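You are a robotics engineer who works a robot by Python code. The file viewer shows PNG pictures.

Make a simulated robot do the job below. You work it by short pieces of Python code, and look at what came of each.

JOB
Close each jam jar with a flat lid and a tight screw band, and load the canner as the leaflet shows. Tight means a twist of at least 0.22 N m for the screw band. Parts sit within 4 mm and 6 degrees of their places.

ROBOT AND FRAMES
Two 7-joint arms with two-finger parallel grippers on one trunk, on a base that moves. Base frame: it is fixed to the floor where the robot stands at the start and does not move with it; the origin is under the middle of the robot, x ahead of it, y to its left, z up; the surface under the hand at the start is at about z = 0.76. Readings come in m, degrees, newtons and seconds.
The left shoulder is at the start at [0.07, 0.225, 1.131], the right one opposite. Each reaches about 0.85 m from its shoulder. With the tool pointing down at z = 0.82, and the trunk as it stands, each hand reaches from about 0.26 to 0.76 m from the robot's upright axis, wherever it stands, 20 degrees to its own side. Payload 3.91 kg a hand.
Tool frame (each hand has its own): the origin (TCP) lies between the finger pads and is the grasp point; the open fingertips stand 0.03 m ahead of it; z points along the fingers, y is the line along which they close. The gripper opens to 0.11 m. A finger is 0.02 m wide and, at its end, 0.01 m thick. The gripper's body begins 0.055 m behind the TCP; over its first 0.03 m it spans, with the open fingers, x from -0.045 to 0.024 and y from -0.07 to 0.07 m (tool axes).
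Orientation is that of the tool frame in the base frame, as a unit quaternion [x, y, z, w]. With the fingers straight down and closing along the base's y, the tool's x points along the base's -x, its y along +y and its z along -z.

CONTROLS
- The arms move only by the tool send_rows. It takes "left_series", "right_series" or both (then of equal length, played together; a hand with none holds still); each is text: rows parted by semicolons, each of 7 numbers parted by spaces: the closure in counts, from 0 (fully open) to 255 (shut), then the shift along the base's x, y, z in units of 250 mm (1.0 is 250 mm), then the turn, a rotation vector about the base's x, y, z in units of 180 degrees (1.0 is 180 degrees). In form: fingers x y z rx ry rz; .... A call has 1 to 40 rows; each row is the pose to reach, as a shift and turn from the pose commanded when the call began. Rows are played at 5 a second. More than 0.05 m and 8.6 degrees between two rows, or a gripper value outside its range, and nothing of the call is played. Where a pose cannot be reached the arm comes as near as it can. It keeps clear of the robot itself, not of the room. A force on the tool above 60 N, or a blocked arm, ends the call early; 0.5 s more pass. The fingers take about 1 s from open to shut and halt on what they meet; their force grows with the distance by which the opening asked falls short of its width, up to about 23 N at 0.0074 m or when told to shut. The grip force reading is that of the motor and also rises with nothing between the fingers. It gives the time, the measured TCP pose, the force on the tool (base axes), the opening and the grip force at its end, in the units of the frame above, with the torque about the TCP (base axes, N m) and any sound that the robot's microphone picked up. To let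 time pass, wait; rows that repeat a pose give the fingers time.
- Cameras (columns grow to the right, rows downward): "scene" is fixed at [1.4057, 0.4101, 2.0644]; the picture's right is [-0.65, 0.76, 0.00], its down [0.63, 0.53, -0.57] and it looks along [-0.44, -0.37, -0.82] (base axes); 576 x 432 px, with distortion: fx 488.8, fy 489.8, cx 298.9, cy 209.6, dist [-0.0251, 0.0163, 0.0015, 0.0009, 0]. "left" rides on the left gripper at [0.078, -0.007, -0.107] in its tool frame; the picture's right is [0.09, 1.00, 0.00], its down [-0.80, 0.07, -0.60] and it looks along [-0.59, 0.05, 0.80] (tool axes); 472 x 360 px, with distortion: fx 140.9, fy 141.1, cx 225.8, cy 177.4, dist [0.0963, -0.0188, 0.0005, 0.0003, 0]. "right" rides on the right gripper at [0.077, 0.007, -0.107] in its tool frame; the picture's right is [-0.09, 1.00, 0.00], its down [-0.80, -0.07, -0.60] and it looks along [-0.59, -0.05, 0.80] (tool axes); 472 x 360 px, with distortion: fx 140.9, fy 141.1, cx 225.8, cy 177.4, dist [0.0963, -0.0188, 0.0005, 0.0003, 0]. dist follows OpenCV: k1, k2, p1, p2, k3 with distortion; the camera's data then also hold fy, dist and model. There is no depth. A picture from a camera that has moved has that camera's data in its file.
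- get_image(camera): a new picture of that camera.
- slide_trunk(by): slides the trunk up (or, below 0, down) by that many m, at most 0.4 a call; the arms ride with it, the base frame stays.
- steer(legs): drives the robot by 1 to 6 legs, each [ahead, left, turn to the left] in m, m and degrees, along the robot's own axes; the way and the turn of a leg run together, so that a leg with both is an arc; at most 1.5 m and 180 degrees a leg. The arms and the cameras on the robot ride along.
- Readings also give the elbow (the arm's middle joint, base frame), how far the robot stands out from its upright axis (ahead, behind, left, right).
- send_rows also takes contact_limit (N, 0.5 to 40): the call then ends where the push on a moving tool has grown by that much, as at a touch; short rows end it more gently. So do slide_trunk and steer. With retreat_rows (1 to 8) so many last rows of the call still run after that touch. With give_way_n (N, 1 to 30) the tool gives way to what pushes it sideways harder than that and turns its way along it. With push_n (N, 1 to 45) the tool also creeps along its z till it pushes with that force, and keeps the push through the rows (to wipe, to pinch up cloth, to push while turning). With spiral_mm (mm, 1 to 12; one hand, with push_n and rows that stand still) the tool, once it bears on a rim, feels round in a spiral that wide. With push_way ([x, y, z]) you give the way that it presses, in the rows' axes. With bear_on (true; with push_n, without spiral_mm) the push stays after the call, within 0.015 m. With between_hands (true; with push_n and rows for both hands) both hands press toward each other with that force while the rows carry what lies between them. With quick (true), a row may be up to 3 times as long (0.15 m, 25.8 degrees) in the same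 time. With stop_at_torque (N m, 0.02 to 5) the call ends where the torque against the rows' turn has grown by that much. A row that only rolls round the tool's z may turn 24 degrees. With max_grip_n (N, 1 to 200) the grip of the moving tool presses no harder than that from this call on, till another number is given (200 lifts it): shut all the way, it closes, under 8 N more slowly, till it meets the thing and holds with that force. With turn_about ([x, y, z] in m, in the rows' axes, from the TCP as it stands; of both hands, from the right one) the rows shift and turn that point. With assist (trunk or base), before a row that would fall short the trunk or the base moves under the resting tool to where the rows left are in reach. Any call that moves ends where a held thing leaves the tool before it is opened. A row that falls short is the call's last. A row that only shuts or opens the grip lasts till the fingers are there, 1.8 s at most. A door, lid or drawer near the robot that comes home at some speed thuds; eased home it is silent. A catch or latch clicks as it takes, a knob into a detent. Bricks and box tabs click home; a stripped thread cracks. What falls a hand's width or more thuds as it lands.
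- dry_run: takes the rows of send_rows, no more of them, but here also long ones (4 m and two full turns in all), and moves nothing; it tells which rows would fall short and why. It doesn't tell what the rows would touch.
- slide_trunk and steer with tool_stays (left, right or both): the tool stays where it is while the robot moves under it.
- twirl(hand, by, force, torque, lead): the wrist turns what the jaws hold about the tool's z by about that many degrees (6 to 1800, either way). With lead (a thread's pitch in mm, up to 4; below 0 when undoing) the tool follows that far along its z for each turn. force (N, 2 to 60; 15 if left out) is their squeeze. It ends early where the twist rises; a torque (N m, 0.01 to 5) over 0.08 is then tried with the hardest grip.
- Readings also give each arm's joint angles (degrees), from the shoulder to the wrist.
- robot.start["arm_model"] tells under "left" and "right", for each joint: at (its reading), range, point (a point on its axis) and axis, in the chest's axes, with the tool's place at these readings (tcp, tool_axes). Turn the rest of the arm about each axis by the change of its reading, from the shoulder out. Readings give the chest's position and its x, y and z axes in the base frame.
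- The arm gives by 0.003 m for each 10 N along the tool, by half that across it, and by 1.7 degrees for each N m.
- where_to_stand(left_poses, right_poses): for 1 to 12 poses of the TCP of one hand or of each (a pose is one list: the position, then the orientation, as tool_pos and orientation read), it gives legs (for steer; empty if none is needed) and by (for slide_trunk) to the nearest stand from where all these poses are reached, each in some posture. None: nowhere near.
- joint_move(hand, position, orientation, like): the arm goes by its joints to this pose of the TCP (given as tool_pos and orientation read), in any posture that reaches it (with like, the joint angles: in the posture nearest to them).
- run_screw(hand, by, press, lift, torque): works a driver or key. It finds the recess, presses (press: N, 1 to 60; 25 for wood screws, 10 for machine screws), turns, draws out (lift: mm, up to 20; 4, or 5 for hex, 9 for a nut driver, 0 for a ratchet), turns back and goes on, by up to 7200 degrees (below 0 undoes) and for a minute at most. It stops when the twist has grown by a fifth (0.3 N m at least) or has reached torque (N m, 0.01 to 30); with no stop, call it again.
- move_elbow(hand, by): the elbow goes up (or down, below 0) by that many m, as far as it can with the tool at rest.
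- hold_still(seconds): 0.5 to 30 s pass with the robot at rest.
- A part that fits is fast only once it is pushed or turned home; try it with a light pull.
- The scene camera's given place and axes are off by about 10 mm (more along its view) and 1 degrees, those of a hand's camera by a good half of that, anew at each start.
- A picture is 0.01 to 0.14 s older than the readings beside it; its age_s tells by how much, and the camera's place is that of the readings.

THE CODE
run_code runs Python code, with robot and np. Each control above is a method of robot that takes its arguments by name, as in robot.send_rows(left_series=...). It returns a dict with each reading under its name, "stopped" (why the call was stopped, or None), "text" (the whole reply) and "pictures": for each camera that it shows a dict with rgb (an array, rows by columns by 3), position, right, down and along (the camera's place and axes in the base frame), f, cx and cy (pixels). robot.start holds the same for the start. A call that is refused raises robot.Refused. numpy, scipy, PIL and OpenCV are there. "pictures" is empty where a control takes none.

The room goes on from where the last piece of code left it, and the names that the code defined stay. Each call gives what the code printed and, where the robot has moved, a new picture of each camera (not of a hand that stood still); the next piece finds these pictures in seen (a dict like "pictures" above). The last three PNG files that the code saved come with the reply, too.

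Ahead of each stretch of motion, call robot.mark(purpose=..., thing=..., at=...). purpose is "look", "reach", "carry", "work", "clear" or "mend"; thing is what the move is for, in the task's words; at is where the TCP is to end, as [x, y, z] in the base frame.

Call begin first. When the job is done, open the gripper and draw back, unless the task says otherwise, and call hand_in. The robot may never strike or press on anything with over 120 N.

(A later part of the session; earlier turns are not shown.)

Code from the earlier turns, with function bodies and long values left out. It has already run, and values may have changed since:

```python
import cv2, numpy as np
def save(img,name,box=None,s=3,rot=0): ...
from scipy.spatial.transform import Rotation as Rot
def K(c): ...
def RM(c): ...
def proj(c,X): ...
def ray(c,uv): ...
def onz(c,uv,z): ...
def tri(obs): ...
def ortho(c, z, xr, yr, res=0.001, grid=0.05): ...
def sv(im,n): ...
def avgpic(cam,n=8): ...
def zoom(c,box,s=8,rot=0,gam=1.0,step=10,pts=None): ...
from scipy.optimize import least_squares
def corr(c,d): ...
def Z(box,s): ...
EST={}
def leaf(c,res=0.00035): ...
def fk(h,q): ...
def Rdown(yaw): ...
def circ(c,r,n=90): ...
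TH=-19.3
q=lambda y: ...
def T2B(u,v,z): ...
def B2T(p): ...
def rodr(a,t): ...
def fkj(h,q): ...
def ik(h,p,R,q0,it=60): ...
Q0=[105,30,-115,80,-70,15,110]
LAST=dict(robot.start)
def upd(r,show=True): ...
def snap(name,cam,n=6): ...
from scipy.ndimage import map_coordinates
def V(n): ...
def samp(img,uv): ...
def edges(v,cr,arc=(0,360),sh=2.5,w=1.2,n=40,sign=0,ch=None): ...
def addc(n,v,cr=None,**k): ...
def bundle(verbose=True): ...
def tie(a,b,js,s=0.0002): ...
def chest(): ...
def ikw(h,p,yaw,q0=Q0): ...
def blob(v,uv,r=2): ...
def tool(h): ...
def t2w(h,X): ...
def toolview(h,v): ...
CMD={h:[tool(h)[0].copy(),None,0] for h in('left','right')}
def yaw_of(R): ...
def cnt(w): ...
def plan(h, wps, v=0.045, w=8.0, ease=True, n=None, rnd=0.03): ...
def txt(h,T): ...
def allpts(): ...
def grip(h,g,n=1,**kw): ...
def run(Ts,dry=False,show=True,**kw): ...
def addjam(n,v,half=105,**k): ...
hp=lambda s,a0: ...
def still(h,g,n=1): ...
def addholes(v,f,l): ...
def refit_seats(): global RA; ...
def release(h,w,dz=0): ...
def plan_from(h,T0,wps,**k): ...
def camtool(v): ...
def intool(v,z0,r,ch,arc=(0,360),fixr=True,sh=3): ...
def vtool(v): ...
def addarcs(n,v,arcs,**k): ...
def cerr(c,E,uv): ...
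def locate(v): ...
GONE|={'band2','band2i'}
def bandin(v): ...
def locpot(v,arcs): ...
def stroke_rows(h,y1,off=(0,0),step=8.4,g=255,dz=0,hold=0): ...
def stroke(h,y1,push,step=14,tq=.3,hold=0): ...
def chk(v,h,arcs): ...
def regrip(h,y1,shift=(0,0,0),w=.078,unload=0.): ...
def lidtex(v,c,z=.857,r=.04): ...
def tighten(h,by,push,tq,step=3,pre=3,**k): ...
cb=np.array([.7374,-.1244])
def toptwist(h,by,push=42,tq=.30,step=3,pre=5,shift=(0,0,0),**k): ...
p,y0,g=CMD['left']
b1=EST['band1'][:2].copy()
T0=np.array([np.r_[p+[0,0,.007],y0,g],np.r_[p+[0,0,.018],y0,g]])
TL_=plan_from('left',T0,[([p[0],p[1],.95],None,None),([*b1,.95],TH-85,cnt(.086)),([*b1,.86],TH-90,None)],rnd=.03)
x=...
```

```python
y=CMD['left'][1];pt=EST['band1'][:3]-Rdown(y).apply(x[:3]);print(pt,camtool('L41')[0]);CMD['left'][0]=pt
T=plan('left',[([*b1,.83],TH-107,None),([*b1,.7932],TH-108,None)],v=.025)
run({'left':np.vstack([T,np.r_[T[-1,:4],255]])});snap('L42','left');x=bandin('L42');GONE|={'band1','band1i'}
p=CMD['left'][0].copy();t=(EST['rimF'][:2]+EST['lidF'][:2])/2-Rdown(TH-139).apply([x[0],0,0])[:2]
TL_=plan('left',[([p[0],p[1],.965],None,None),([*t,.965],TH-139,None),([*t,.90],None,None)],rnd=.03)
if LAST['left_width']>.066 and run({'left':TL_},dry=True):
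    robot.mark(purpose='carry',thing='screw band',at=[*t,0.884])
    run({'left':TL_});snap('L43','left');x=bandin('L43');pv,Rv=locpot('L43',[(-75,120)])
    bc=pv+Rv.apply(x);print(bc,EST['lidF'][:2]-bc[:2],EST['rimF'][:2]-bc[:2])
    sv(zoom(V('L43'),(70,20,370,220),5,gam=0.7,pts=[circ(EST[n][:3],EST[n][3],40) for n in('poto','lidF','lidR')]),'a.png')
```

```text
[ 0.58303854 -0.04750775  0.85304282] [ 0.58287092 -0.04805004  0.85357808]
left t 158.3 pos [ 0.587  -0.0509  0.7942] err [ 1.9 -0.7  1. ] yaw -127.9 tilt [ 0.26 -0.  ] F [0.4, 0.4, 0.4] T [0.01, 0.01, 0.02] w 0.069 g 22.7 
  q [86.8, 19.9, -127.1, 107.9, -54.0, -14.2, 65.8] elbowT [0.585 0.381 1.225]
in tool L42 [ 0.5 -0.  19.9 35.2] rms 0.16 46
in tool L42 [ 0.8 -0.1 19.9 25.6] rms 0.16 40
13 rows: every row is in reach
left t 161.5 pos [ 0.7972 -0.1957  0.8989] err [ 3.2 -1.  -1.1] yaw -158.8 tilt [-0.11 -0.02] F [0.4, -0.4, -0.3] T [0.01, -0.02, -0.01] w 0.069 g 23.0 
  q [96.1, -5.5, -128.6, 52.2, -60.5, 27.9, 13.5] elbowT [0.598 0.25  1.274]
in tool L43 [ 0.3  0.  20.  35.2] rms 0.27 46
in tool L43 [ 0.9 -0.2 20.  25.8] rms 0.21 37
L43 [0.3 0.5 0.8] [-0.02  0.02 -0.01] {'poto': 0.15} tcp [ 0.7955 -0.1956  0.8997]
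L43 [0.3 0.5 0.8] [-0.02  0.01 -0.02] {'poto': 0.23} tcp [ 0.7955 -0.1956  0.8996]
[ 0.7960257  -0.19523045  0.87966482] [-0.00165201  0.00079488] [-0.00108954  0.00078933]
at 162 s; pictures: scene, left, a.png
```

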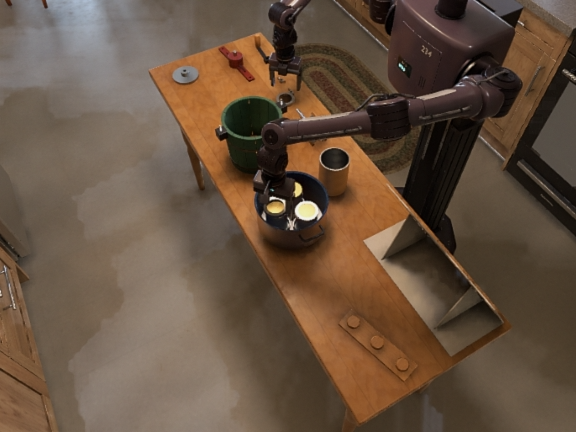

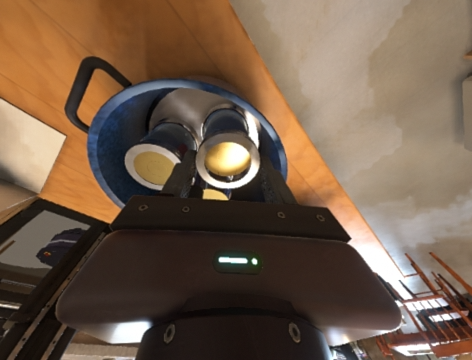

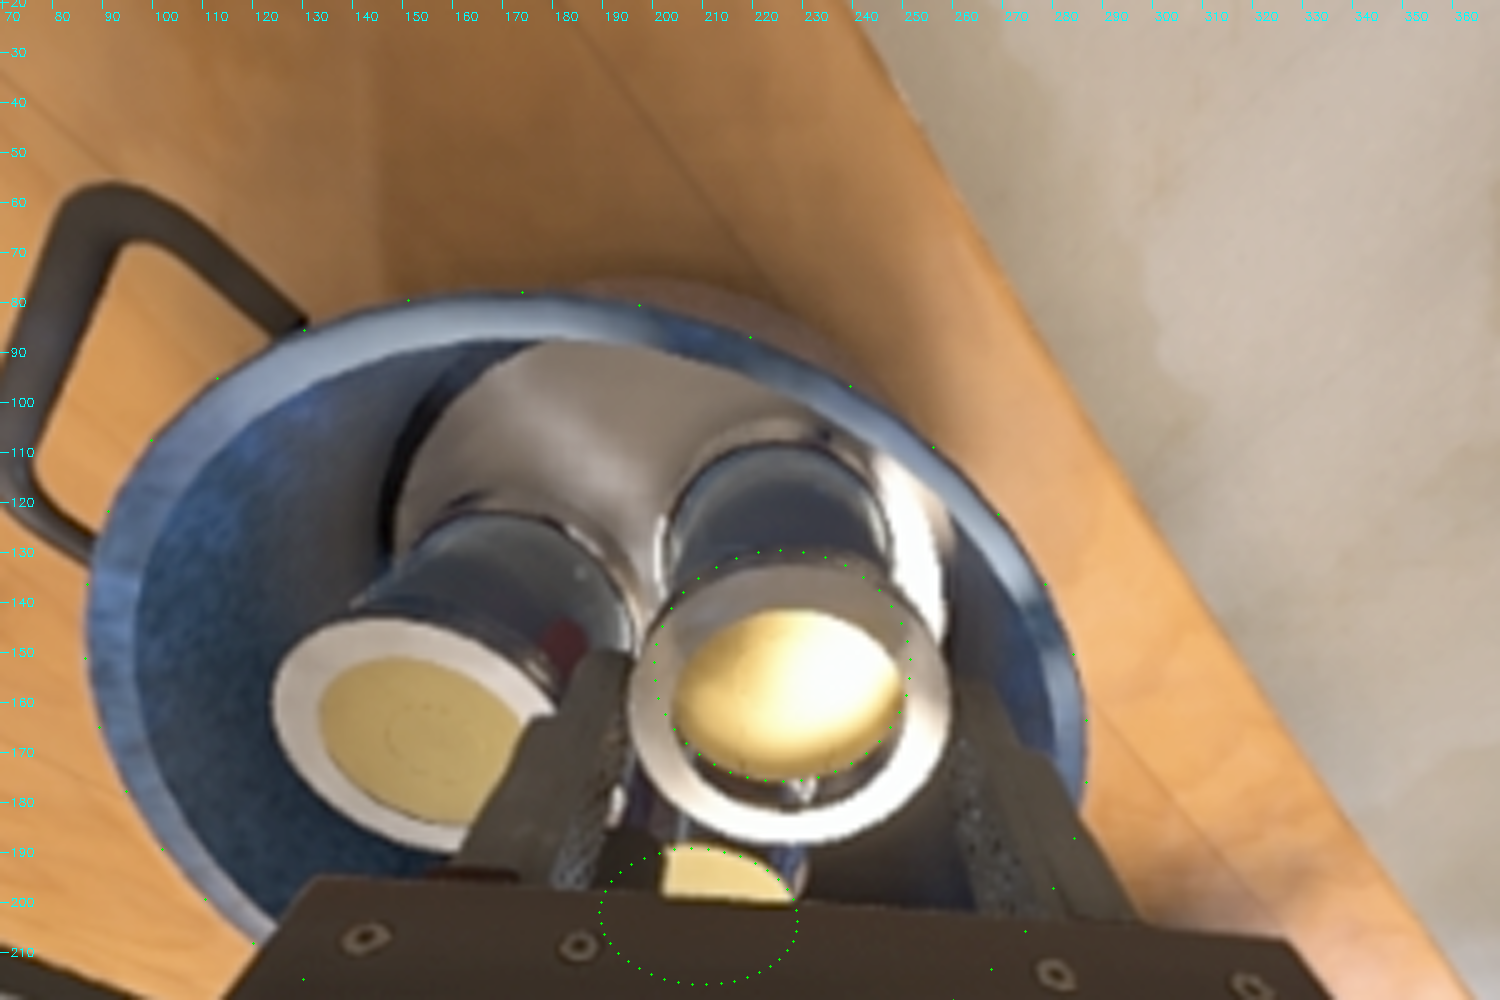

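```python
xy=CMD['left'][0][:2]+np.array([-.0014,.0008])
r=run({'left':plan('left',[([*xy,.896],None,None),([*xy,.878],None,None)],v=.003,ease=False,rnd=.002)},contact_limit=4)
if r['left_tool_pos'][2]<.8865:
    robot.mark(purpose='work',thing='screw band',at=[*EST['rimF'][:2],0.880])
    stroke('left',TH-223,6,step=14);x,c=chk('L44','left',[(-150,20)])
    if not LAST['stopped']:
        regrip('left',TH-138,unload=.003);stroke('left',TH-223,6,step=17.1);x,c=chk('L45','left',[(-150,20)])
```

```text
left t 163.7 pos [ 0.7951 -0.1946  0.8848] err [ 2.5 -0.7  6.8] yaw -158.8 tilt [-0.13  0.09] F [-0.1, -0.2, -0.6] T [0.07, 0.02, 0.02] w 0.069 g 23.5 
  q [94.2, -6.0, -129.1, 50.9, -59.7, 27.2, 13.3] elbowT [0.594 0.247 1.265]
  >> stopped in row 8 (left hand): the force on the tool changed by as much as was asked; the commanded pose now lies on the row's line, as far along as the tool got ["stopped in row 8 (left hand): the force on the tool changed by as much as was asked; the commanded pose now lies on the row's line, as far along as the tool got"]
t 165.3 pos [0.7968, -0.1938, 0.8828] yaw -242.4 F [-0.6, 0.3, 3.5] T [0.02, -0.01, 0.03] w 0.069 q7 -52.0
in tool L44 [ 0.2 -0.1 20.3 35.2] rms 0.33 50
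L44 [-0.5 -1.7 -0.4] [0.01 0.02 0.02] {'poto': 0.2} tcp [ 0.7947 -0.1938  0.8838]
L44 [-0.5 -1.6 -0.4] [0.02 0.01 0.02] {'poto': 0.2} tcp [ 0.7947 -0.1938  0.8838]
  band at [ 0.795  -0.1939  0.8635]
regrip [0.795, -0.1939, 0.8854] 0.0685 [0.5, -0.2, -0.2] [-0.05, -0.01, 0.0]
t 170.7 pos [0.7963, -0.1939, 0.8828] yaw -242.4 F [-1.3, 1.0, 5.0] T [0.05, -0.05, 0.03] w 0.0685 q7 -67.3
in tool L45 [ 0.1  0.  21.3 35.2] rms 0.24 48
L45 [-0.2  0.2  0. ] [-0.02  0.01  0.02] {'poto': 0.22} tcp [ 0.7943 -0.1941  0.8835]
L45 [-0.2  0.2  0. ] [-0.02  0.01  0.02] {'poto': 0.22} tcp [ 0.7943 -0.1941  0.8835]
  band at [ 0.7944 -0.1942  0.8622]
at 171 s; pictures: scene, left
```

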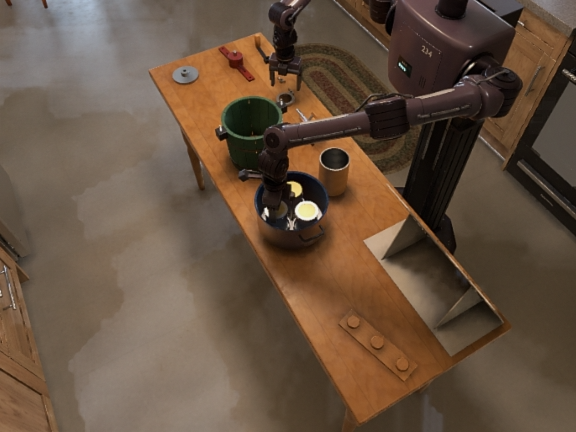

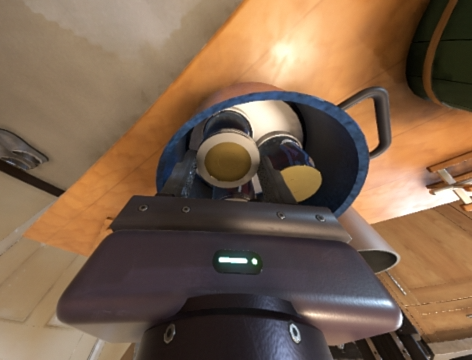

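```python
for i in range(3):
    regrip('left',TH-138,(0,0,.0015));r=stroke('left',TH-223,6,step=17.1,tq=.12);x,c=chk('L46%d'%i,'left',[(-150,20)])
    if r['stopped']: break
```

```text
regrip [0.7954, -0.1948, 0.8829] 0.0685 [-0.4, 0.1, -0.2] [-0.05, -0.01, 0.02]
t 175.8 pos [0.7963, -0.1935, 0.8814] yaw -242.3 F [0.3, 0.9, 6.8] T [-0.03, -0.04, 0.01] w 0.0685 q7 -71.1
in tool L460 [ 0.5 -0.  20.3 35.2] rms 0.23 45
L460 [ 0.1 -0.   0. ] [-0.02  0.03  0.02] {'poto': 0.18} tcp [ 0.7944 -0.194   0.8818]
L460 [ 0.1 -0.   0. ] [-0.02  0.03  0.02] {'poto': 0.18} tcp [ 0.7944 -0.194   0.8818]
  band at [ 0.7948 -0.1944  0.8615]
regrip [0.7955, -0.1943, 0.8794] 0.0687 [0.0, -0.5, 0.0] [0.08, 0.06, 0.01]
t 180.9 pos [0.7971, -0.1948, 0.8785] yaw -242.3 F [-0.4, 0.3, 5.3] T [0.0, -0.04, 0.0] w 0.0687 q7 -73.1
in tool L461 [-0.1 -0.1 18.6 35.2] rms 0.38 50
L461 [ 0.6 -1.  -0. ] [0.   0.07 0.01] {'poto': 0.18} tcp [ 0.7942 -0.1944  0.8793]
L461 [ 0.6 -1.  -0. ] [0.   0.07 0.01] {'poto': 0.18} tcp [ 0.7942 -0.1944  0.8793]
  band at [ 0.7944 -0.1943  0.8607]
regrip [0.7946, -0.1939, 0.8788] 0.0693 [-0.4, 1.1, -0.5] [0.01, -0.04, 0.01]
t 185.9 pos [0.7963, -0.1948, 0.8774] yaw -242.4 F [0.6, -0.8, 4.7] T [0.01, -0.04, 0.05] w 0.0693 q7 -71.1
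in tool L462 [-0.5 -0.  17.8 35.2] rms 0.32 48
L462 [-1.2 -0.2  0.8] [-0.03 -0.04  0.02] {'poto': 0.2} tcp [ 0.7938 -0.1948  0.8777]
L462 [-1.2 -0.2  0.9] [-0.03 -0.03  0.03] {'poto': 0.2} tcp [ 0.7938 -0.1948  0.8777]
  band at [ 0.7937 -0.1943  0.8598]
at 186 s; pictures: scene, left
```

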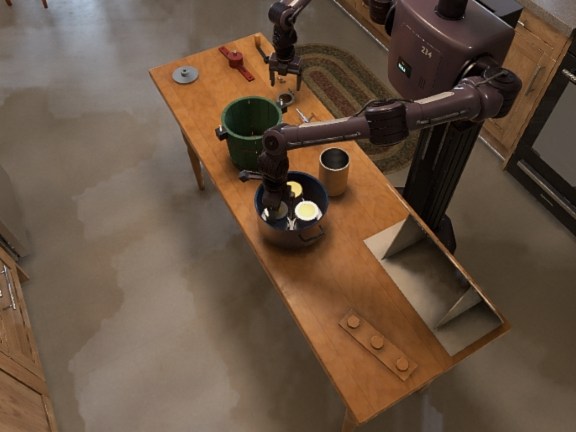

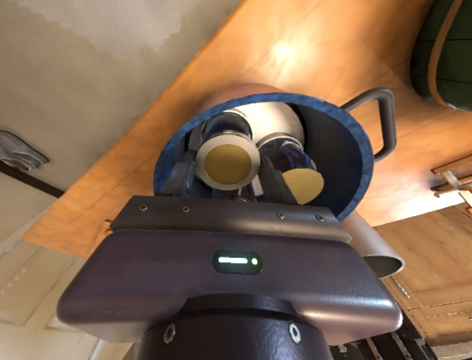

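```python
def totop(h,y1,up,shift=(0,0)):
    p,y0,_=CMD[h];g=cnt(.078);p1=p+[shift[0],shift[1],up]
    T=[np.r_[p,y0,g],np.r_[p1,y0+8,g]];n=int(np.ceil((y1-y0-8)/22))
    T+=[np.r_[p1,y,g if i<n-1 else cnt(.052)] for i,y in enumerate(np.linspace(y0+8,y1,n+1)[1:])]
    T+=[T[-1]]
    return run({h:np.array(T)})
totop('left',TH-135,.018);snap('L47','left');pv,Rv=locpot('L47',[(-75,120)])
if .890<pv[2]<.897 and abs(LAST['left_width']-.052)<.002:
    r=toptwist('left',80,push=42,tq=.30,step=3.5,pre=5,shift=(*(c[:2]-pv[:2]),0))
    snap('L48','left');pv,Rv=locpot('L48',[(-75,60)])
    sv(zoom(V('L48'),(120,80,340,210),6,gam=0.7,pts=[circ([*c[:2],.8594],.0352,40),circ([*c[:2],.8594],.0255,40)]),'a.png')
```

```text
left t 188.8 pos [ 0.7959 -0.1945  0.8936] err [-0.4  0.3 -1.8] yaw -154.0 tilt [-0.44  0.37] F [0.5, 0.4, 0.4] T [0.01, -0.02, -0.03] w 0.0524 g 0.0 
  q [87.2, -3.6, -109.5, 43.7, -74.5, 12.0, 4.5] elbowT [0.594 0.257 1.228]
L47 [-0.2 -0.7  0.1] [0.06 0.03 0.04] {'poto': 0.2} tcp [ 0.7946 -0.1948  0.893 ]
L47 [-0.2 -0.7  0.1] [0.06 0.03 0.04] {'poto': 0.2} tcp [ 0.7946 -0.1947  0.893 ]
  >> stopped in row 25 (left hand): the torque grew by the amount asked; the commanded pose is now the measured one ['stopped in row 25 (left hand): the torque grew by the amount asked; the commanded pose is now the measured one']
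t 194.3 pos [0.8003, -0.1978, 0.8904] turned 64.0 F [0.8, -0.8, 3.7] T [0.0, 0.01, 0.06] w 0.0524 q7 -50.5
L48 [-0.2  0.4  0. ] [-0.03 -0.03 -0.01] {'poto': 0.17} tcp [ 0.798  -0.197   0.8895]
L48 [-0.2  0.4  0.1] [-0.02 -0.03 -0.01] {'poto': 0.17} tcp [ 0.798  -0.197   0.8895]
at 194 s; pictures: scene, left, a.png
```

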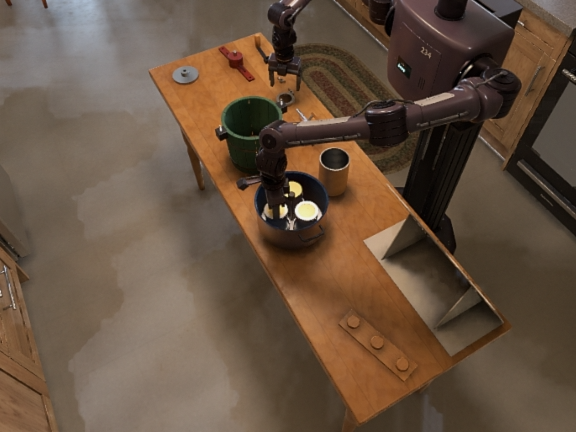

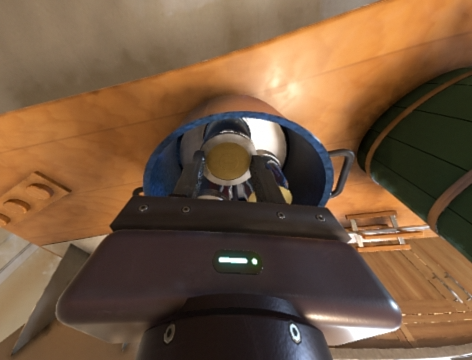

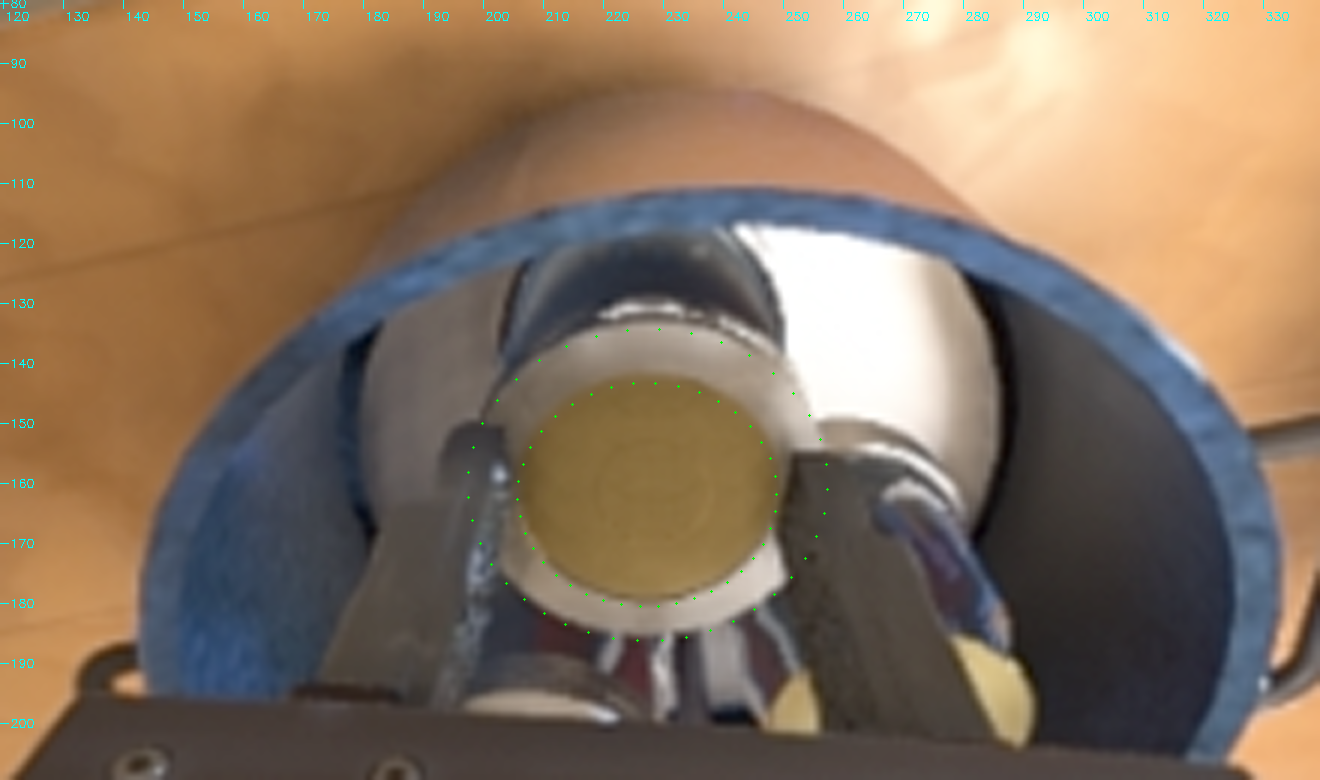

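```python
def Ryp(y,pt): return Rdown(y)*Rot.from_euler('y',pt,degrees=True)
def ikR(h,p,R,q0):
    c,A=chest();qq,e,Pp=ik(h,A@(np.array(p)-c),A@R.as_matrix(),q0,it=80);return qq,e,np.array([B2T(a) for a in Pp@A+c])
for (u,v,z,al) in[(.70,.06,1.10,-70),(.72,.06,1.08,-80),(.73,.04,1.05,-90),(.73,.04,1.02,-100)]:
    R=Ryp(TH+al-180,82);print(u,v,z,al)
    for back in(0,.16):
        qq,e,Pp=ikR('left',T2B(u,v,z)-R.apply([0,0,back]),R,[90,50,-100,70,0,0,0]);print('  L',np.round(qq),round(e*1000,1),np.round(Pp[3],2),np.round(Pp[4],2))
    qq,e,Pp=ikR('right',T2B(u,v,z+.078),Rdown(TH+60),Q0);print('  R',np.round(qq),round(e*1000,1),np.round(Pp[3],2))
```

```text
0.7 0.06 1.1 -70
  L [  76.   60.  -97.  121.    2.    8. -107.] 0.0 [0.46 0.54 1.21] [0.6  0.3  1.14]
  L [  75.   93.  -94.  131.   -1.   31. -109.] 0.0 [0.3  0.59 1.25] [0.53 0.43 1.17]
  R [ 139.    6. -119.   89.  -69.   49.  109.] 0.0 [ 0.51 -0.17  1.47]
0.72 0.06 1.08 -80
  L [  77.   55.  -99.  110.    1.   24. -108.] 0.0 [0.48 0.53 1.21] [0.65 0.31 1.13]
  L [  78.   80.  -96.  114.   -5.   44. -111.] 0.0 [0.37 0.58 1.23] [0.6  0.44 1.15]
  R [ 135.    5. -120.   85.  -69.   47.  107.] 0.0 [ 0.52 -0.17  1.45]
0.73 0.04 1.05 -90
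  L [  78.   46. -102.   97.    1.   36. -110.] 0.0 [0.52 0.49 1.2 ] [0.69 0.29 1.1 ]
  L [  82.   66. -102.   98.   -4.   56. -113.] 0.0 [0.44 0.56 1.23] [0.67 0.43 1.13]
  R [ 131.    8. -121.   87.  -69.   41.  105.] 0.0 [ 0.54 -0.18  1.44]
0.73 0.04 1.02 -100
  L [  79.   39. -108.   87.    4.   50. -111.] 0.0 [0.54 0.46 1.2 ] [0.72 0.28 1.07]
  L [  86.   52. -116.   80.   12.   70. -106.] 0.0 [0.5  0.52 1.23] [0.73 0.42 1.09]
  R [ 126.    9. -120.   88.  -69.   37.  106.] 0.0 [ 0.55 -0.19  1.42]
at 194 s; pictures: none, as the robot has not moved
```

```python
PIT={'left':0.,'right':0.}
def txt(h,T):
    R0=Ryp(CMD[h][1],PIT[h]);o=[]
    for t in T:
        rv=[0,0,(t[3]-CMD[h][1])/180] if len(t)==5 else (Ryp(t[3],t[5])*R0.inv()).as_rotvec()/np.pi
        o.append('%d %.5f %.5f %.5f %.5f %.5f %.5f'%(round(t[4]),*((t[:3]-CMD[h][0])/.25),*rv))
    return '; '.join(o)
CMD['left'][0]=np.array([.798,-.197,.8895]);p,y0,g=CMD['left']
jR=(EST['rimR'][:2]+EST['lidR'][:2])/2
RH=Ryp(TH-270,82);HOLD=np.r_[jR,1.05];SB=HOLD-RH.apply([0,0,.17])
n=22;Tp=plan('left',[([p[0],p[1],.97],None,None),(SB,None,cnt(.1))],n=n,rnd=.04);n=len(Tp)
k0=int(np.argmax(Tp[:,2]>.935));print(n,k0)
Tup=plan('left',[([p[0],p[1],.945],None,None)],v=.025,ease=False)
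m=17;s=np.cumsum(np.minimum(1,np.minimum((np.arange(m)+1)*.5,(m-np.arange(m))*.35)));s/=s[-1]
A0=Tup[-1,:3];A1=A0+[0,0,.10]
TL_=np.vstack([np.c_[Tup,np.zeros(len(Tup))],[np.r_[(1-t)**2*A0+2*t*(1-t)*A1+t*t*SB,y0+(TH-270-y0)*t,g+(cnt(.1)-g)*t,82*t] for t in s]])
x=intool('R16',.087,.0352,(0,0,-1),arc=(40,320));b3=EST['band3'][:2].copy()
pt=EST['band3'][:3]-Rdown(CMD['right'][1]).apply(x[:3]);print(pt,vtool('R16')[0]);CMD['right'][0]=vtool('R16')[0]
T=plan('right',[([*b3,.7935],None,None)],v=.02)
TR_=np.vstack([still('right',CMD['right'][2],len(TL_)-len(T)),T])
if run({'left':TL_,'right':TR_},dry=True):
    robot.mark(purpose='reach',thing='screw band',at=[*b3,0.7935])
    r=run({'left':TL_,'right':TR_});PIT['left']=82.
    print((tool('left')[1]*RH.inv()).as_rotvec(degrees=True))
    snap('R49','right');x=bandin('R49')
    sv(zoom(V('R49'),(120,80,340,210),6,gam=0.7),'a.png')
```

```text
22 4
in tool R16 [-0.9 -2.6 85.9 35.2] rms 0.27 60
[ 0.33666918 -0.55744435  0.85922999] [ 0.33686894 -0.55716648  0.86030393]
20 rows: every row is in reach
left t 199.5 pos [ 0.7622 -0.0509  1.072 ] err [ 2.3 -0.  -1.7] yaw -289.4 tilt [-18.9  -53.54] F [0.4, 0.5, 0.6] T [0.03, -0.01, -0.03] w 0.1004 g 0.0 
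  q [90.9, 63.9, -116.0, 96.5, 7.2, 56.8, -106.6] elbowT [0.444 0.555 1.244]
right t 199.5 pos [ 0.3392 -0.5607  0.793 ] err [ 0.6 -1.3 -0.5] yaw 25.9 tilt [-0.2  -0.16] F [1.2, -0.4, -0.3] T [0.01, 0.02, 0.03] w 0.0885 g 0.1 
  q [74.1, 94.8, -115.2, 104.6, -49.5, -8.6, 51.4] elbowT [ 0.289 -0.46   1.242]
[-0.25071407  0.07540286 -0.14467894]
in tool R49 [ 0.4  1.  18.2 35.2] rms 0.58 47
in tool R49 [ 0.5  0.9 18.2 25.2] rms 0.23 60
at 199 s; pictures: scene, right, left, a.png
```

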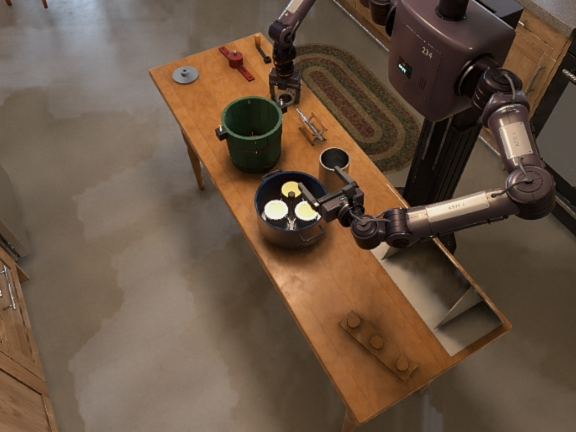

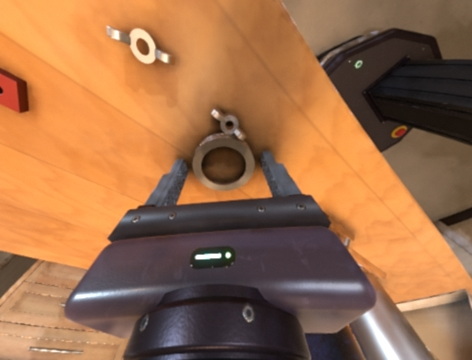

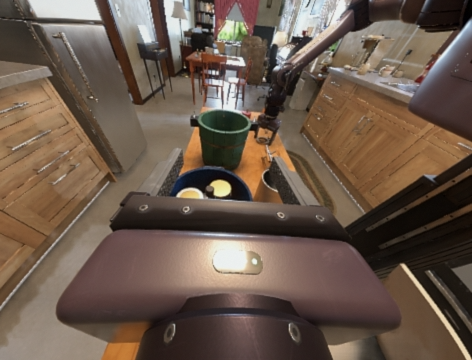

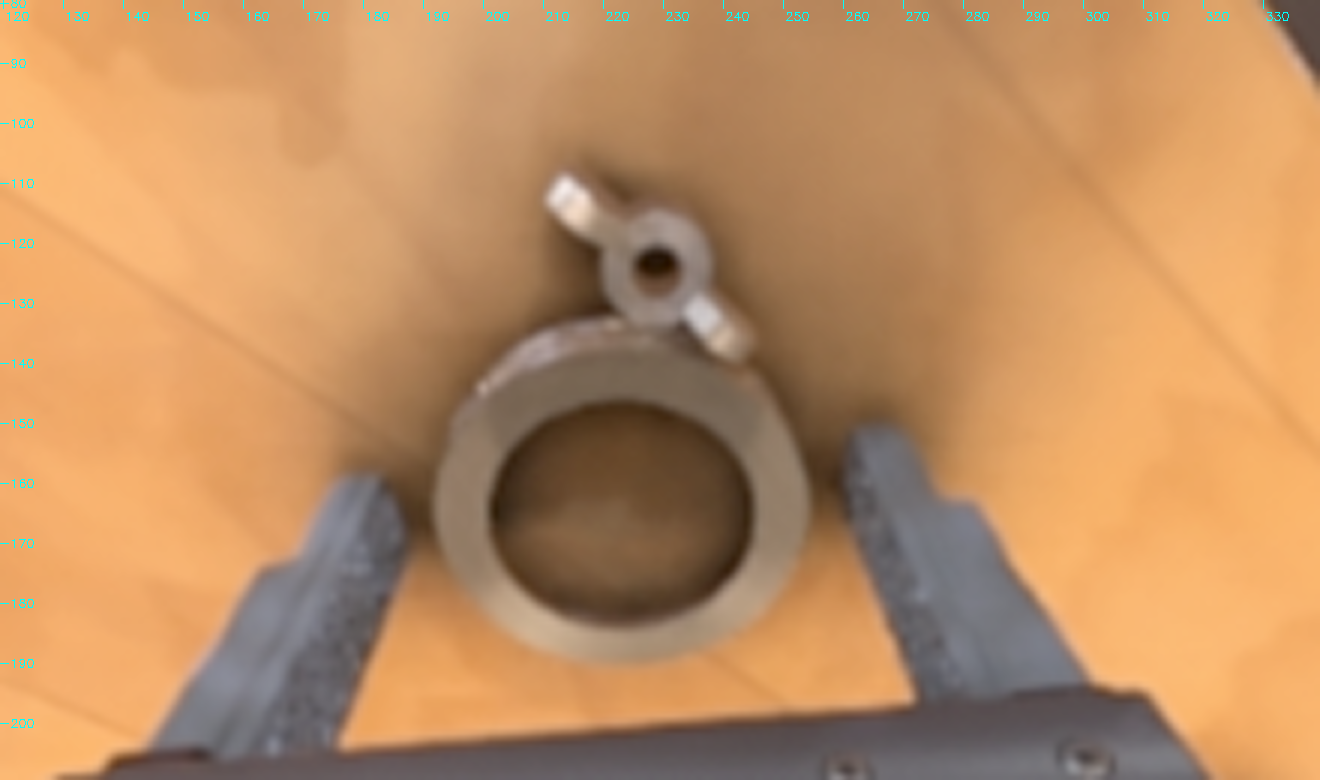

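```python
grip('right',255);GONE|={'band3','band3i'}
p=CMD['right'][0].copy();t=jR-Rdown(TH+101).apply([x[0],0,0])[:2]
TR_=plan('right',[([p[0]+.003,p[1]+.001,.88],None,None),(T2B(.505,-.27,.965),TH+65,None),(T2B(.52,-.08,.965),TH+82,None),([*t,.965],TH+101,None),([*t,.90],None,None)],rnd=.035)
if LAST['right_width']>.066 and run({'right':TR_},dry=True):
    robot.mark(purpose='carry',thing='screw band',at=[*t,0.884])
    run({'right':TR_});snap('R50','right');x=bandin('R50');pv,Rv=locpot('R50',[(170,360)])
    bc=pv+Rv.apply(x);print(bc,EST['lidR'][:2]-bc[:2],EST['rimR'][:2]-bc[:2])
    sv(zoom(V('R50'),(70,20,370,220),5,gam=0.7,pts=[circ(EST[n][:3],EST[n][3],40) for n in('poto','lidR')]),'a.png')
```

```text
right t 200.7 pos [ 0.3392 -0.5603  0.7918] err [ 0.6 -0.9 -1.7] yaw 25.9 tilt [-0.17 -0.27] F [0.2, -0.4, 1.1] T [-0.02, 0.02, -0.02] w 0.0689 g 22.4 
  q [73.9, 94.8, -115.2, 104.7, -49.3, -8.7, 51.4] elbowT [ 0.289 -0.46   1.242]
  >> None ['left_mean force: [-0.07, 0.07, -0.07]', 'right_mean force: [-0.24, -0.05, 0.43]']
19 rows: right hand would fall short: row 13, 14, 15, 16, 17, 18, 19 (row 13: joint 1, 2 at its end (1 is at the shoulder); short by 0.021 m and 2.0 degrees; another posture of the arm reaches the last pose; with assist the robot looks for a place from which the rows are in reach)
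at 201 s; pictures: scene, right
```

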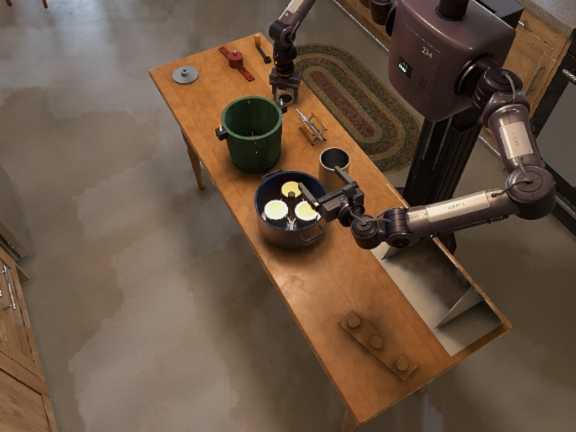

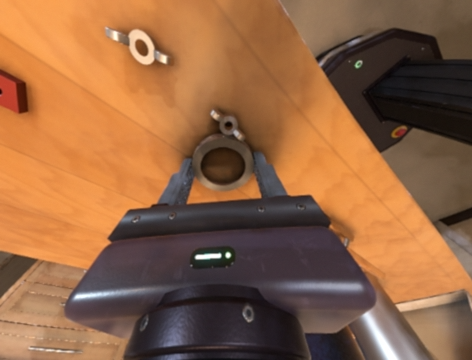

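```python
print(B2T(EST['d1']),B2T(EST['d2']),B2T(p))
for W in([([p[0]+.002,p[1]+.001,.825],None,None),(T2B(.505,-.375,.85),TH+47,None),(T2B(.485,-.24,.87),TH+62,None),(T2B(.51,-.08,.965),TH+82,None)],
         [([p[0]+.002,p[1]+.001,.82],None,None),(T2B(.54,-.385,.845),TH+47,None),(T2B(.485,-.26,.855),TH+62,None),(T2B(.485,-.19,.87),TH+70,None),(T2B(.51,-.08,.965),TH+82,None)]):
    TR_=plan('right',W+[([*t,.965],TH+101,None),([*t,.90],None,None)],rnd=.03)
    ok=run({'right':TR_},dry=True)
    if ok: break
print(np.round([B2T(a) for a in TR_],3))
```

```text
[ 0.50637613 -0.3250095   0.79133339] [ 0.50789764 -0.1432163   0.79514857] [ 0.50444705 -0.41603182  0.7935    ]
18 rows: every row is in reach
[[ 0.505 -0.415  0.811]
 [ 0.505 -0.394  0.838]
 [ 0.502 -0.354  0.853]
 [ 0.496 -0.311  0.859]
 [ 0.489 -0.268  0.866]
 [ 0.488 -0.227  0.879]
 [ 0.493 -0.189  0.9  ]
 [ 0.499 -0.152  0.922]
 [ 0.505 -0.115  0.944]
 [ 0.519 -0.079  0.963]
 [ 0.556 -0.056  0.965]
 [ 0.595 -0.036  0.965]
 [ 0.634 -0.016  0.965]
 [ 0.673  0.004  0.965]
 [ 0.712  0.024  0.965]
 [ 0.734  0.035  0.939]
 [ 0.734  0.035  0.913]
 [ 0.734  0.035  0.9  ]]
at 201 s; pictures: scene
```

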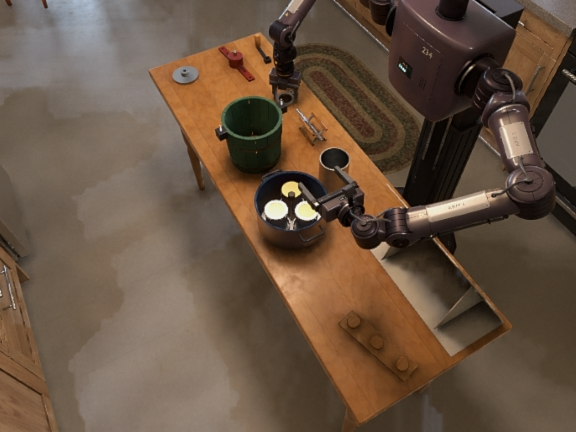

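```python
robot.mark(purpose='carry',thing='screw band',at=[*t,0.884])
run({'right':TR_});snap('R50','right');x=bandin('R50');pv,Rv=locpot('R50',[(170,360)])
bc=pv+Rv.apply(x);print(bc,EST['lidR'][:2]-bc[:2],EST['rimR'][:2]-bc[:2])
sv(zoom(V('R50'),(70,20,370,220),5,gam=0.7,pts=[circ(EST[n][:3],EST[n][3],40) for n in('poto','lidR')]),'a.png')
```

```text
right t 204.8 pos [ 0.7069 -0.2086  0.8995] err [ 2.6  0.7 -0.5] yaw 82.0 tilt [ 0.14 -0.33] F [0.1, 0.7, 0.8] T [-0.04, -0.03, -0.01] w 0.0689 g 23.3 
  q [96.8, 10.5, -117.1, 81.2, -65.4, 9.9, 60.1] elbowT [ 0.598 -0.194  1.278]
in tool R50 [-1.   0.  18.5 35.2] rms 0.28 54
in tool R50 [-0.6  0.2 18.5 25.7] rms 0.52 55
R50 [ 0.4 -0.4  0.2] [0.03 0.11 0.05] {'poto': 0.23} tcp [ 0.7056 -0.2096  0.8985]
R50 [ 0.4 -0.4  0.2] [0.03 0.11 0.05] {'poto': 0.24} tcp [ 0.7056 -0.2096  0.8985]
[ 0.70555526 -0.20890907  0.88004042] [-0.00096292 -0.00071964] [-0.0016549 -0.0009848]
at 205 s; pictures: scene, right, a.png
```

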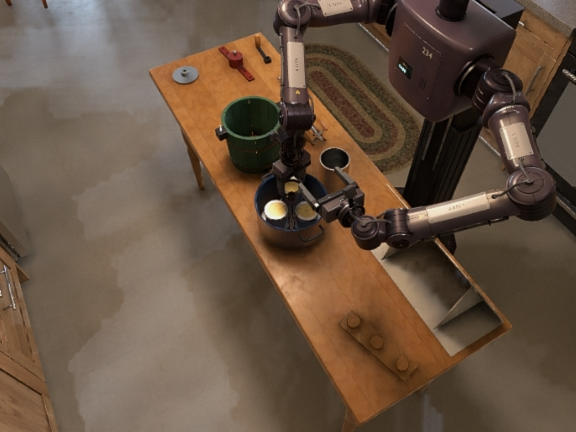

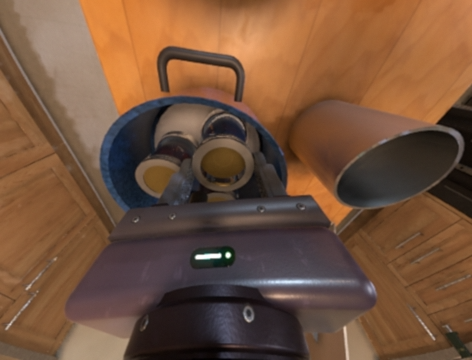

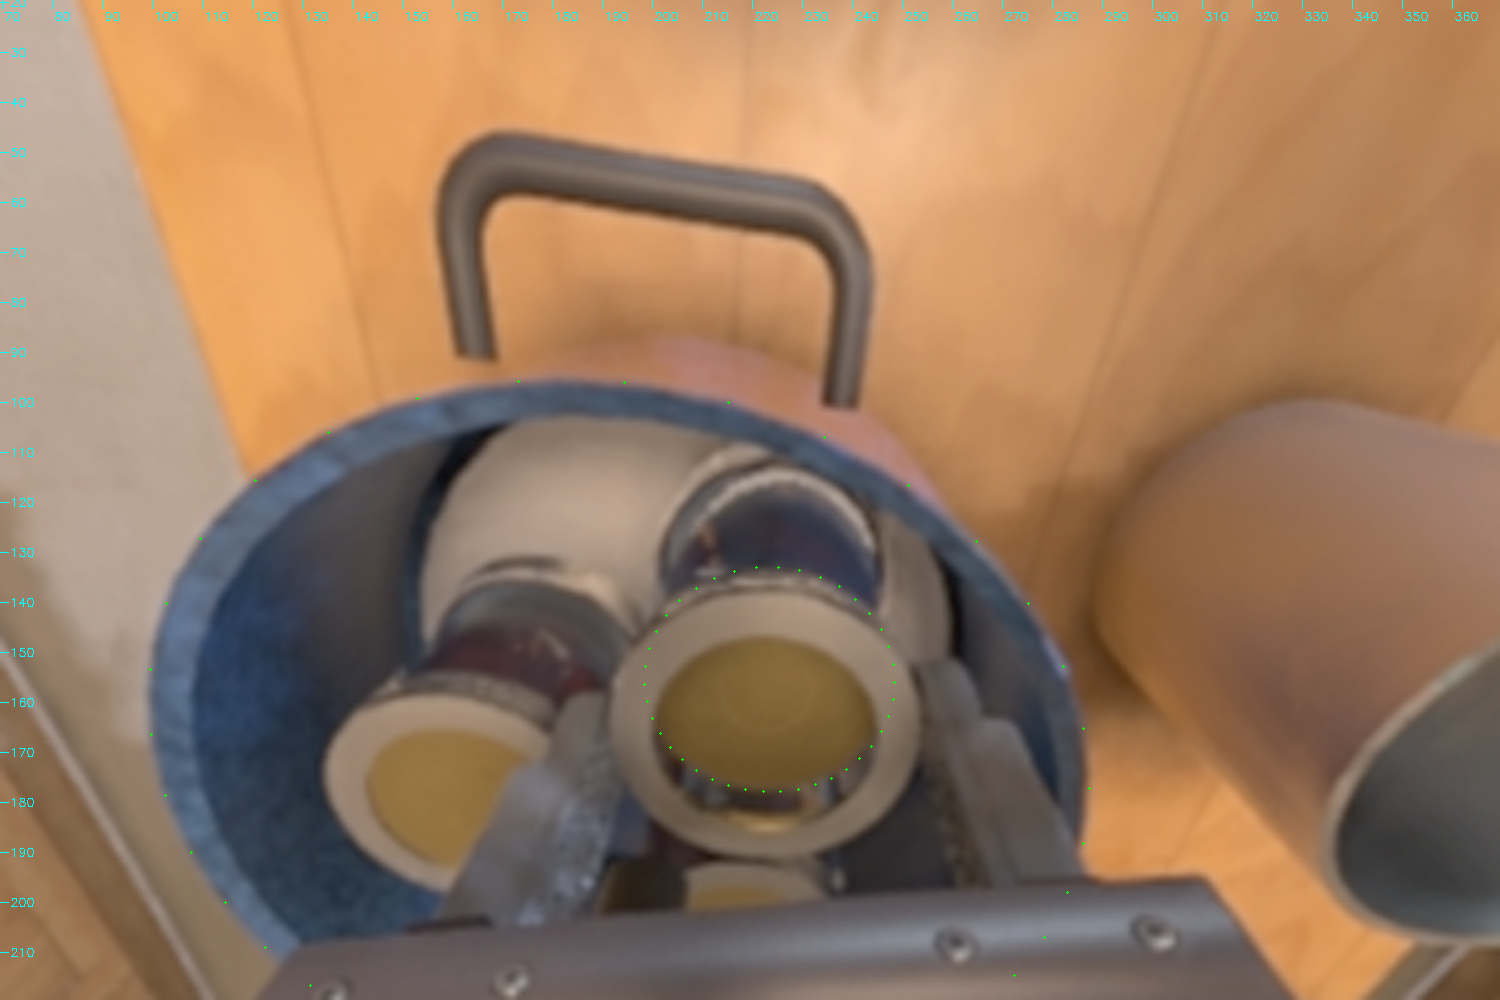

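```python
xy=CMD['right'][0][:2]+np.array([-.0013,-.0009])
r=run({'right':plan('right',[([*xy,.896],None,None),([*xy,.877],None,None)],v=.003,ease=False,rnd=.002)},contact_limit=4)
if r['right_tool_pos'][2]<.8855:
    robot.mark(purpose='work',thing='screw band',at=[*jR,0.880])
    r=stroke('right',TH+17,6,step=14);x,c=chk('R51','right',[(90,260)])
    for i in range(4):
        if r['stopped'] or c[2]>.8647-.0008*i: break
        regrip('right',TH+102,(*(Rdown(CMD['right'][1]).apply([x[0],0,0])[:2]*.7),.0022+.7*(.0195-x[2])));r=stroke('right',TH+17,6,step=17.1,tq=.12);x,c=chk('R52%d'%i,'right',[(90,260)])
```

```text
right t 206.4 pos [ 0.7049 -0.21    0.8898] err [ 1.9  0.2 12.8] yaw 81.9 tilt [-0.02 -0.32] F [1.0, 0.7, -1.0] T [0.01, 0.01, 0.0] w 0.0689 g 23.4 
  q [95.8, 10.4, -117.3, 80.9, -64.9, 9.2, 60.1] elbowT [ 0.596 -0.193  1.274]
  >> stopped in row 5 (right hand): the force on the tool changed by as much as was asked; the commanded pose now lies on the row's line, as far along as the tool got ["stopped in row 5 (right hand): the force on the tool changed by as much as was asked; the commanded pose now lies on the row's line, as far along as the tool got"]
at 206 s; pictures: scene, right
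```

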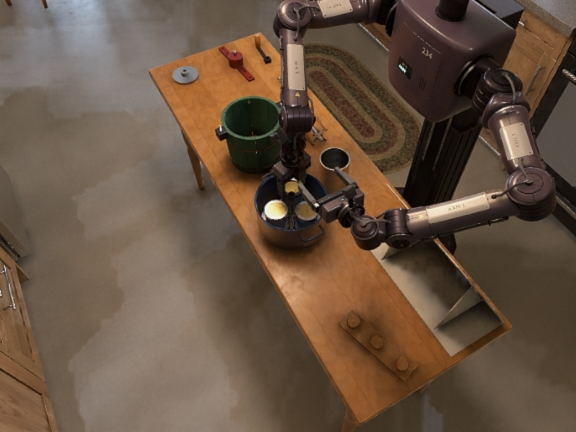

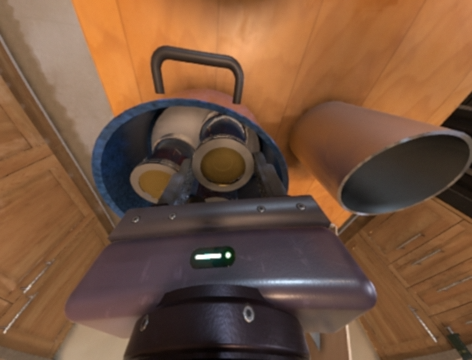

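```python
snap('R51','right',12);x=bandin('R51');pv,Rv=locpot('R51',[(170,360)])
bc=pv+Rv.apply(x);print(bc,EST['lidR'][:2]-bc[:2],EST['rimR'][:2]-bc[:2])
for v in('R50','R51'):
    uv=edges(v,EST['lidR'],arc=(20,145),ch=(-.5,-.5,1),sh=0,w=1.5,n=16);X=onz(V(v),uv,EST['lidR'][2])[:,:2]-EST['lidR'][:2]
    print(v,[(int(a),round(float(b),1)) for a,b in zip(np.degrees(np.arctan2(X[:,1],X[:,0])),np.linalg.norm(X,axis=1)*1000)])
sv(zoom(V('R51'),(170,105,280,205),10,gam=0.7,pts=[circ(EST[n][:3],EST[n][3],40) for n in('poto','lidR')]),'a.png')
snap('L51','left',12)
sv(zoom(V('L51'),(160,130,290,205),10,gam=0.7),'b.png')
```

```text
in tool R51 [-1.   0.1 18.1 35.2] rms 0.26 54
in tool R51 [-0.2  0.2 18.1 25.5] rms 0.42 60
R51 [-1.1 -0.4  1.3] [0.02 0.04 0.08] {'poto': 0.22} tcp [ 0.7037 -0.2095  0.8896]
R51 [-1.1 -0.4  1.4] [0.06 0.07 0.1 ] {'poto': 0.22} tcp [ 0.7037 -0.2095  0.8895]
[ 0.70354263 -0.20905231  0.87137704] [ 0.00104971 -0.0005764 ] [ 0.00035773 -0.00084156]
R50 [(20, 31.6), (27, 31.5), (35, 31.4), (43, 31.2), (51, 31.1), (59, 31.3), (66, 31.1), (74, 31.0), (82, 30.9), (90, 30.0), (98, 29.8), (106, 30.4), (114, 30.1), (122, 30.0), (129, 29.8), (137, 29.4)]
R51 [(19, 29.8), (27, 29.9), (34, 29.3), (42, 29.4), (50, 29.3), (58, 29.2), (66, 28.8), (82, 29.1), (90, 29.5), (98, 30.4), (106, 30.3), (114, 30.3), (121, 30.2), (129, 29.9), (137, 29.8)]
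at 206 s; pictures: a.png, b.png
```

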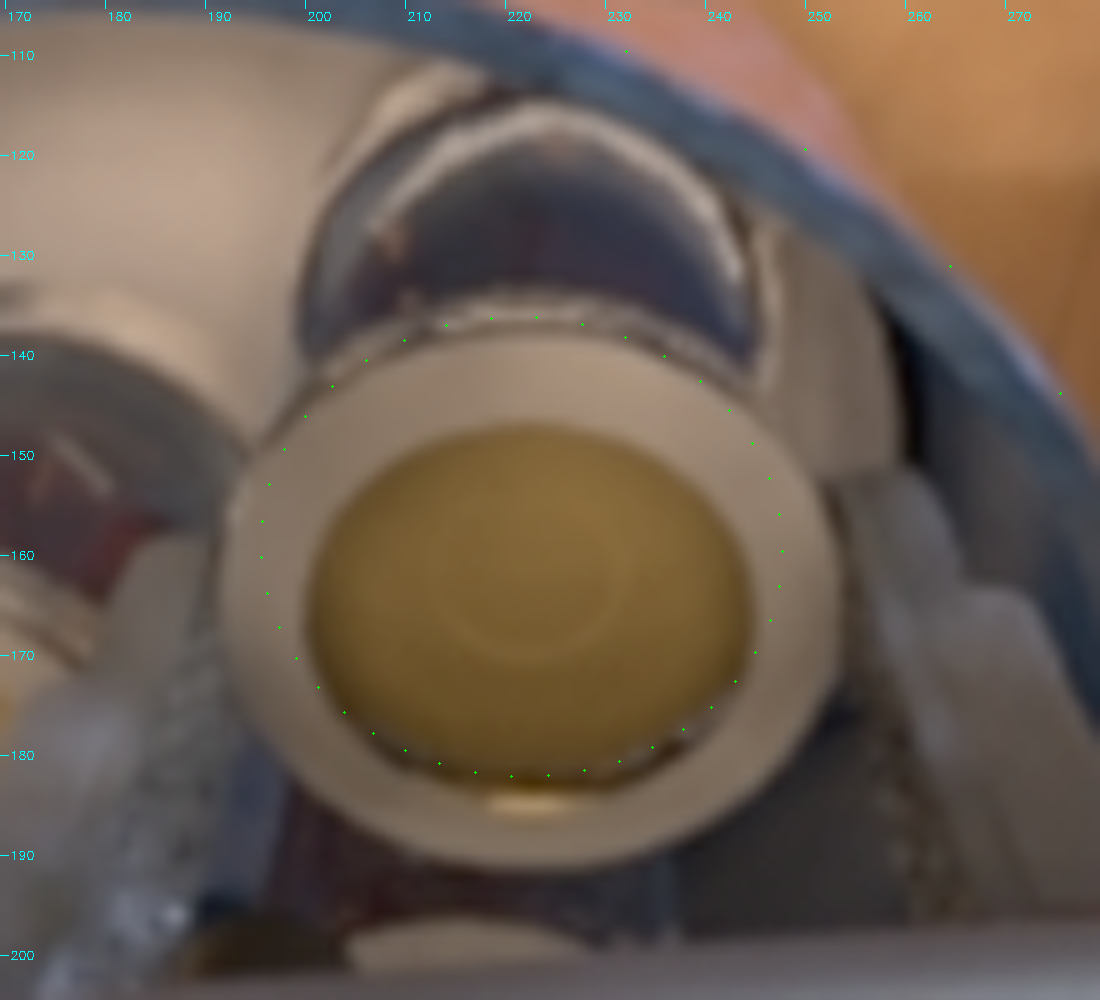

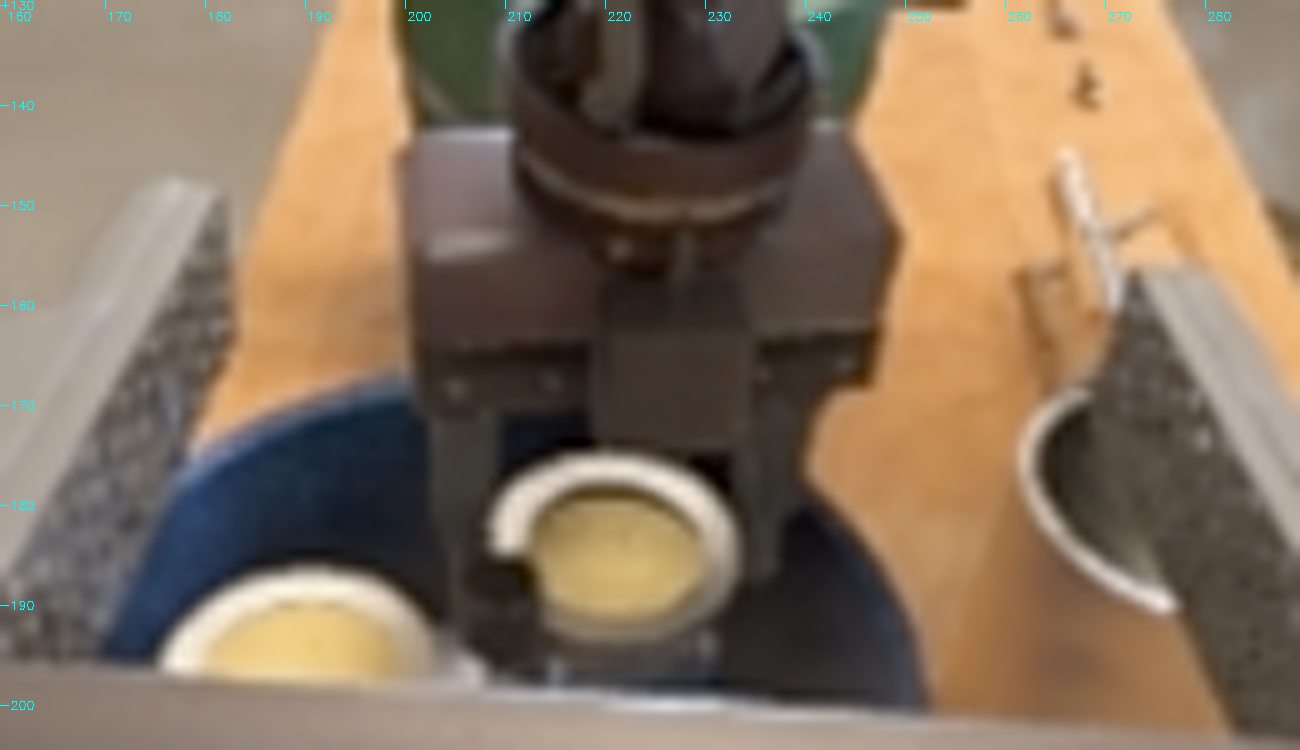

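```python
def ringfit(v,z,c0,r=None):
    c=V(v);g=c['rgb'].astype(float).mean(2);g=cv2.resize(g,None,fx=4,fy=4,interpolation=cv2.INTER_CUBIC);d=np.abs(cv2.GaussianBlur(g,(0,0),2)-cv2.GaussianBlur(g,(0,0),5));best=[]
    for rr in([r] if r else np.arange(.0105,.0136,.00025)):
        for dx in np.arange(-.003,.0031,.0002):
            for dy in np.arange(-.003,.0031,.0002):
                uv=proj(c,circ([c0[0]+dx,c0[1]+dy,z],rr,48))*4+1.5
                best.append((np.sqrt(map_coordinates(d,[uv[:,1],uv[:,0]],order=1)).mean(),dx,dy,rr))
    b=max(best);print(v,np.round(np.array(b)*[1,1e3,1e3,1e3],2));return np.array([c0[0]+b[1],c0[1]+b[2]]),b[3]
_,rr=ringfit('L23',.8577,EST['lidF']);ringfit('L40',.8577,EST['lidR'],rr)
for v in('R50','R51'):
    lc2,_=ringfit(v,.8577,EST['lidR'],rr)
print(lc2-bc[:2])
zz=Z((170,105),10);X=onz(V('R51'),zz((624,580),(430,590),(525,661),(595,637),(455,638)),.8577)[:,:2]
s=least_squares(lambda p:np.linalg.norm(X-p[:2],axis=1)-p[2],[*jR,.012]);print(s.x,s.x[:2]-bc[:2])
```

```text
L23 [ 0.9 -0.4  0.2 11.5]
L40 [ 0.79  0.2  -0.8  11.5 ]
R50 [ 1.11  0.6  -3.   11.5 ]
R51 [ 1.02 -0.4   0.6  11.5 ]
[0.00064971 0.0000236 ]
[ 0.70457769 -0.20859864  0.01197682] [0.00103506 0.00045367]
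at 206 s; pictures: none, as the robot has not moved
```

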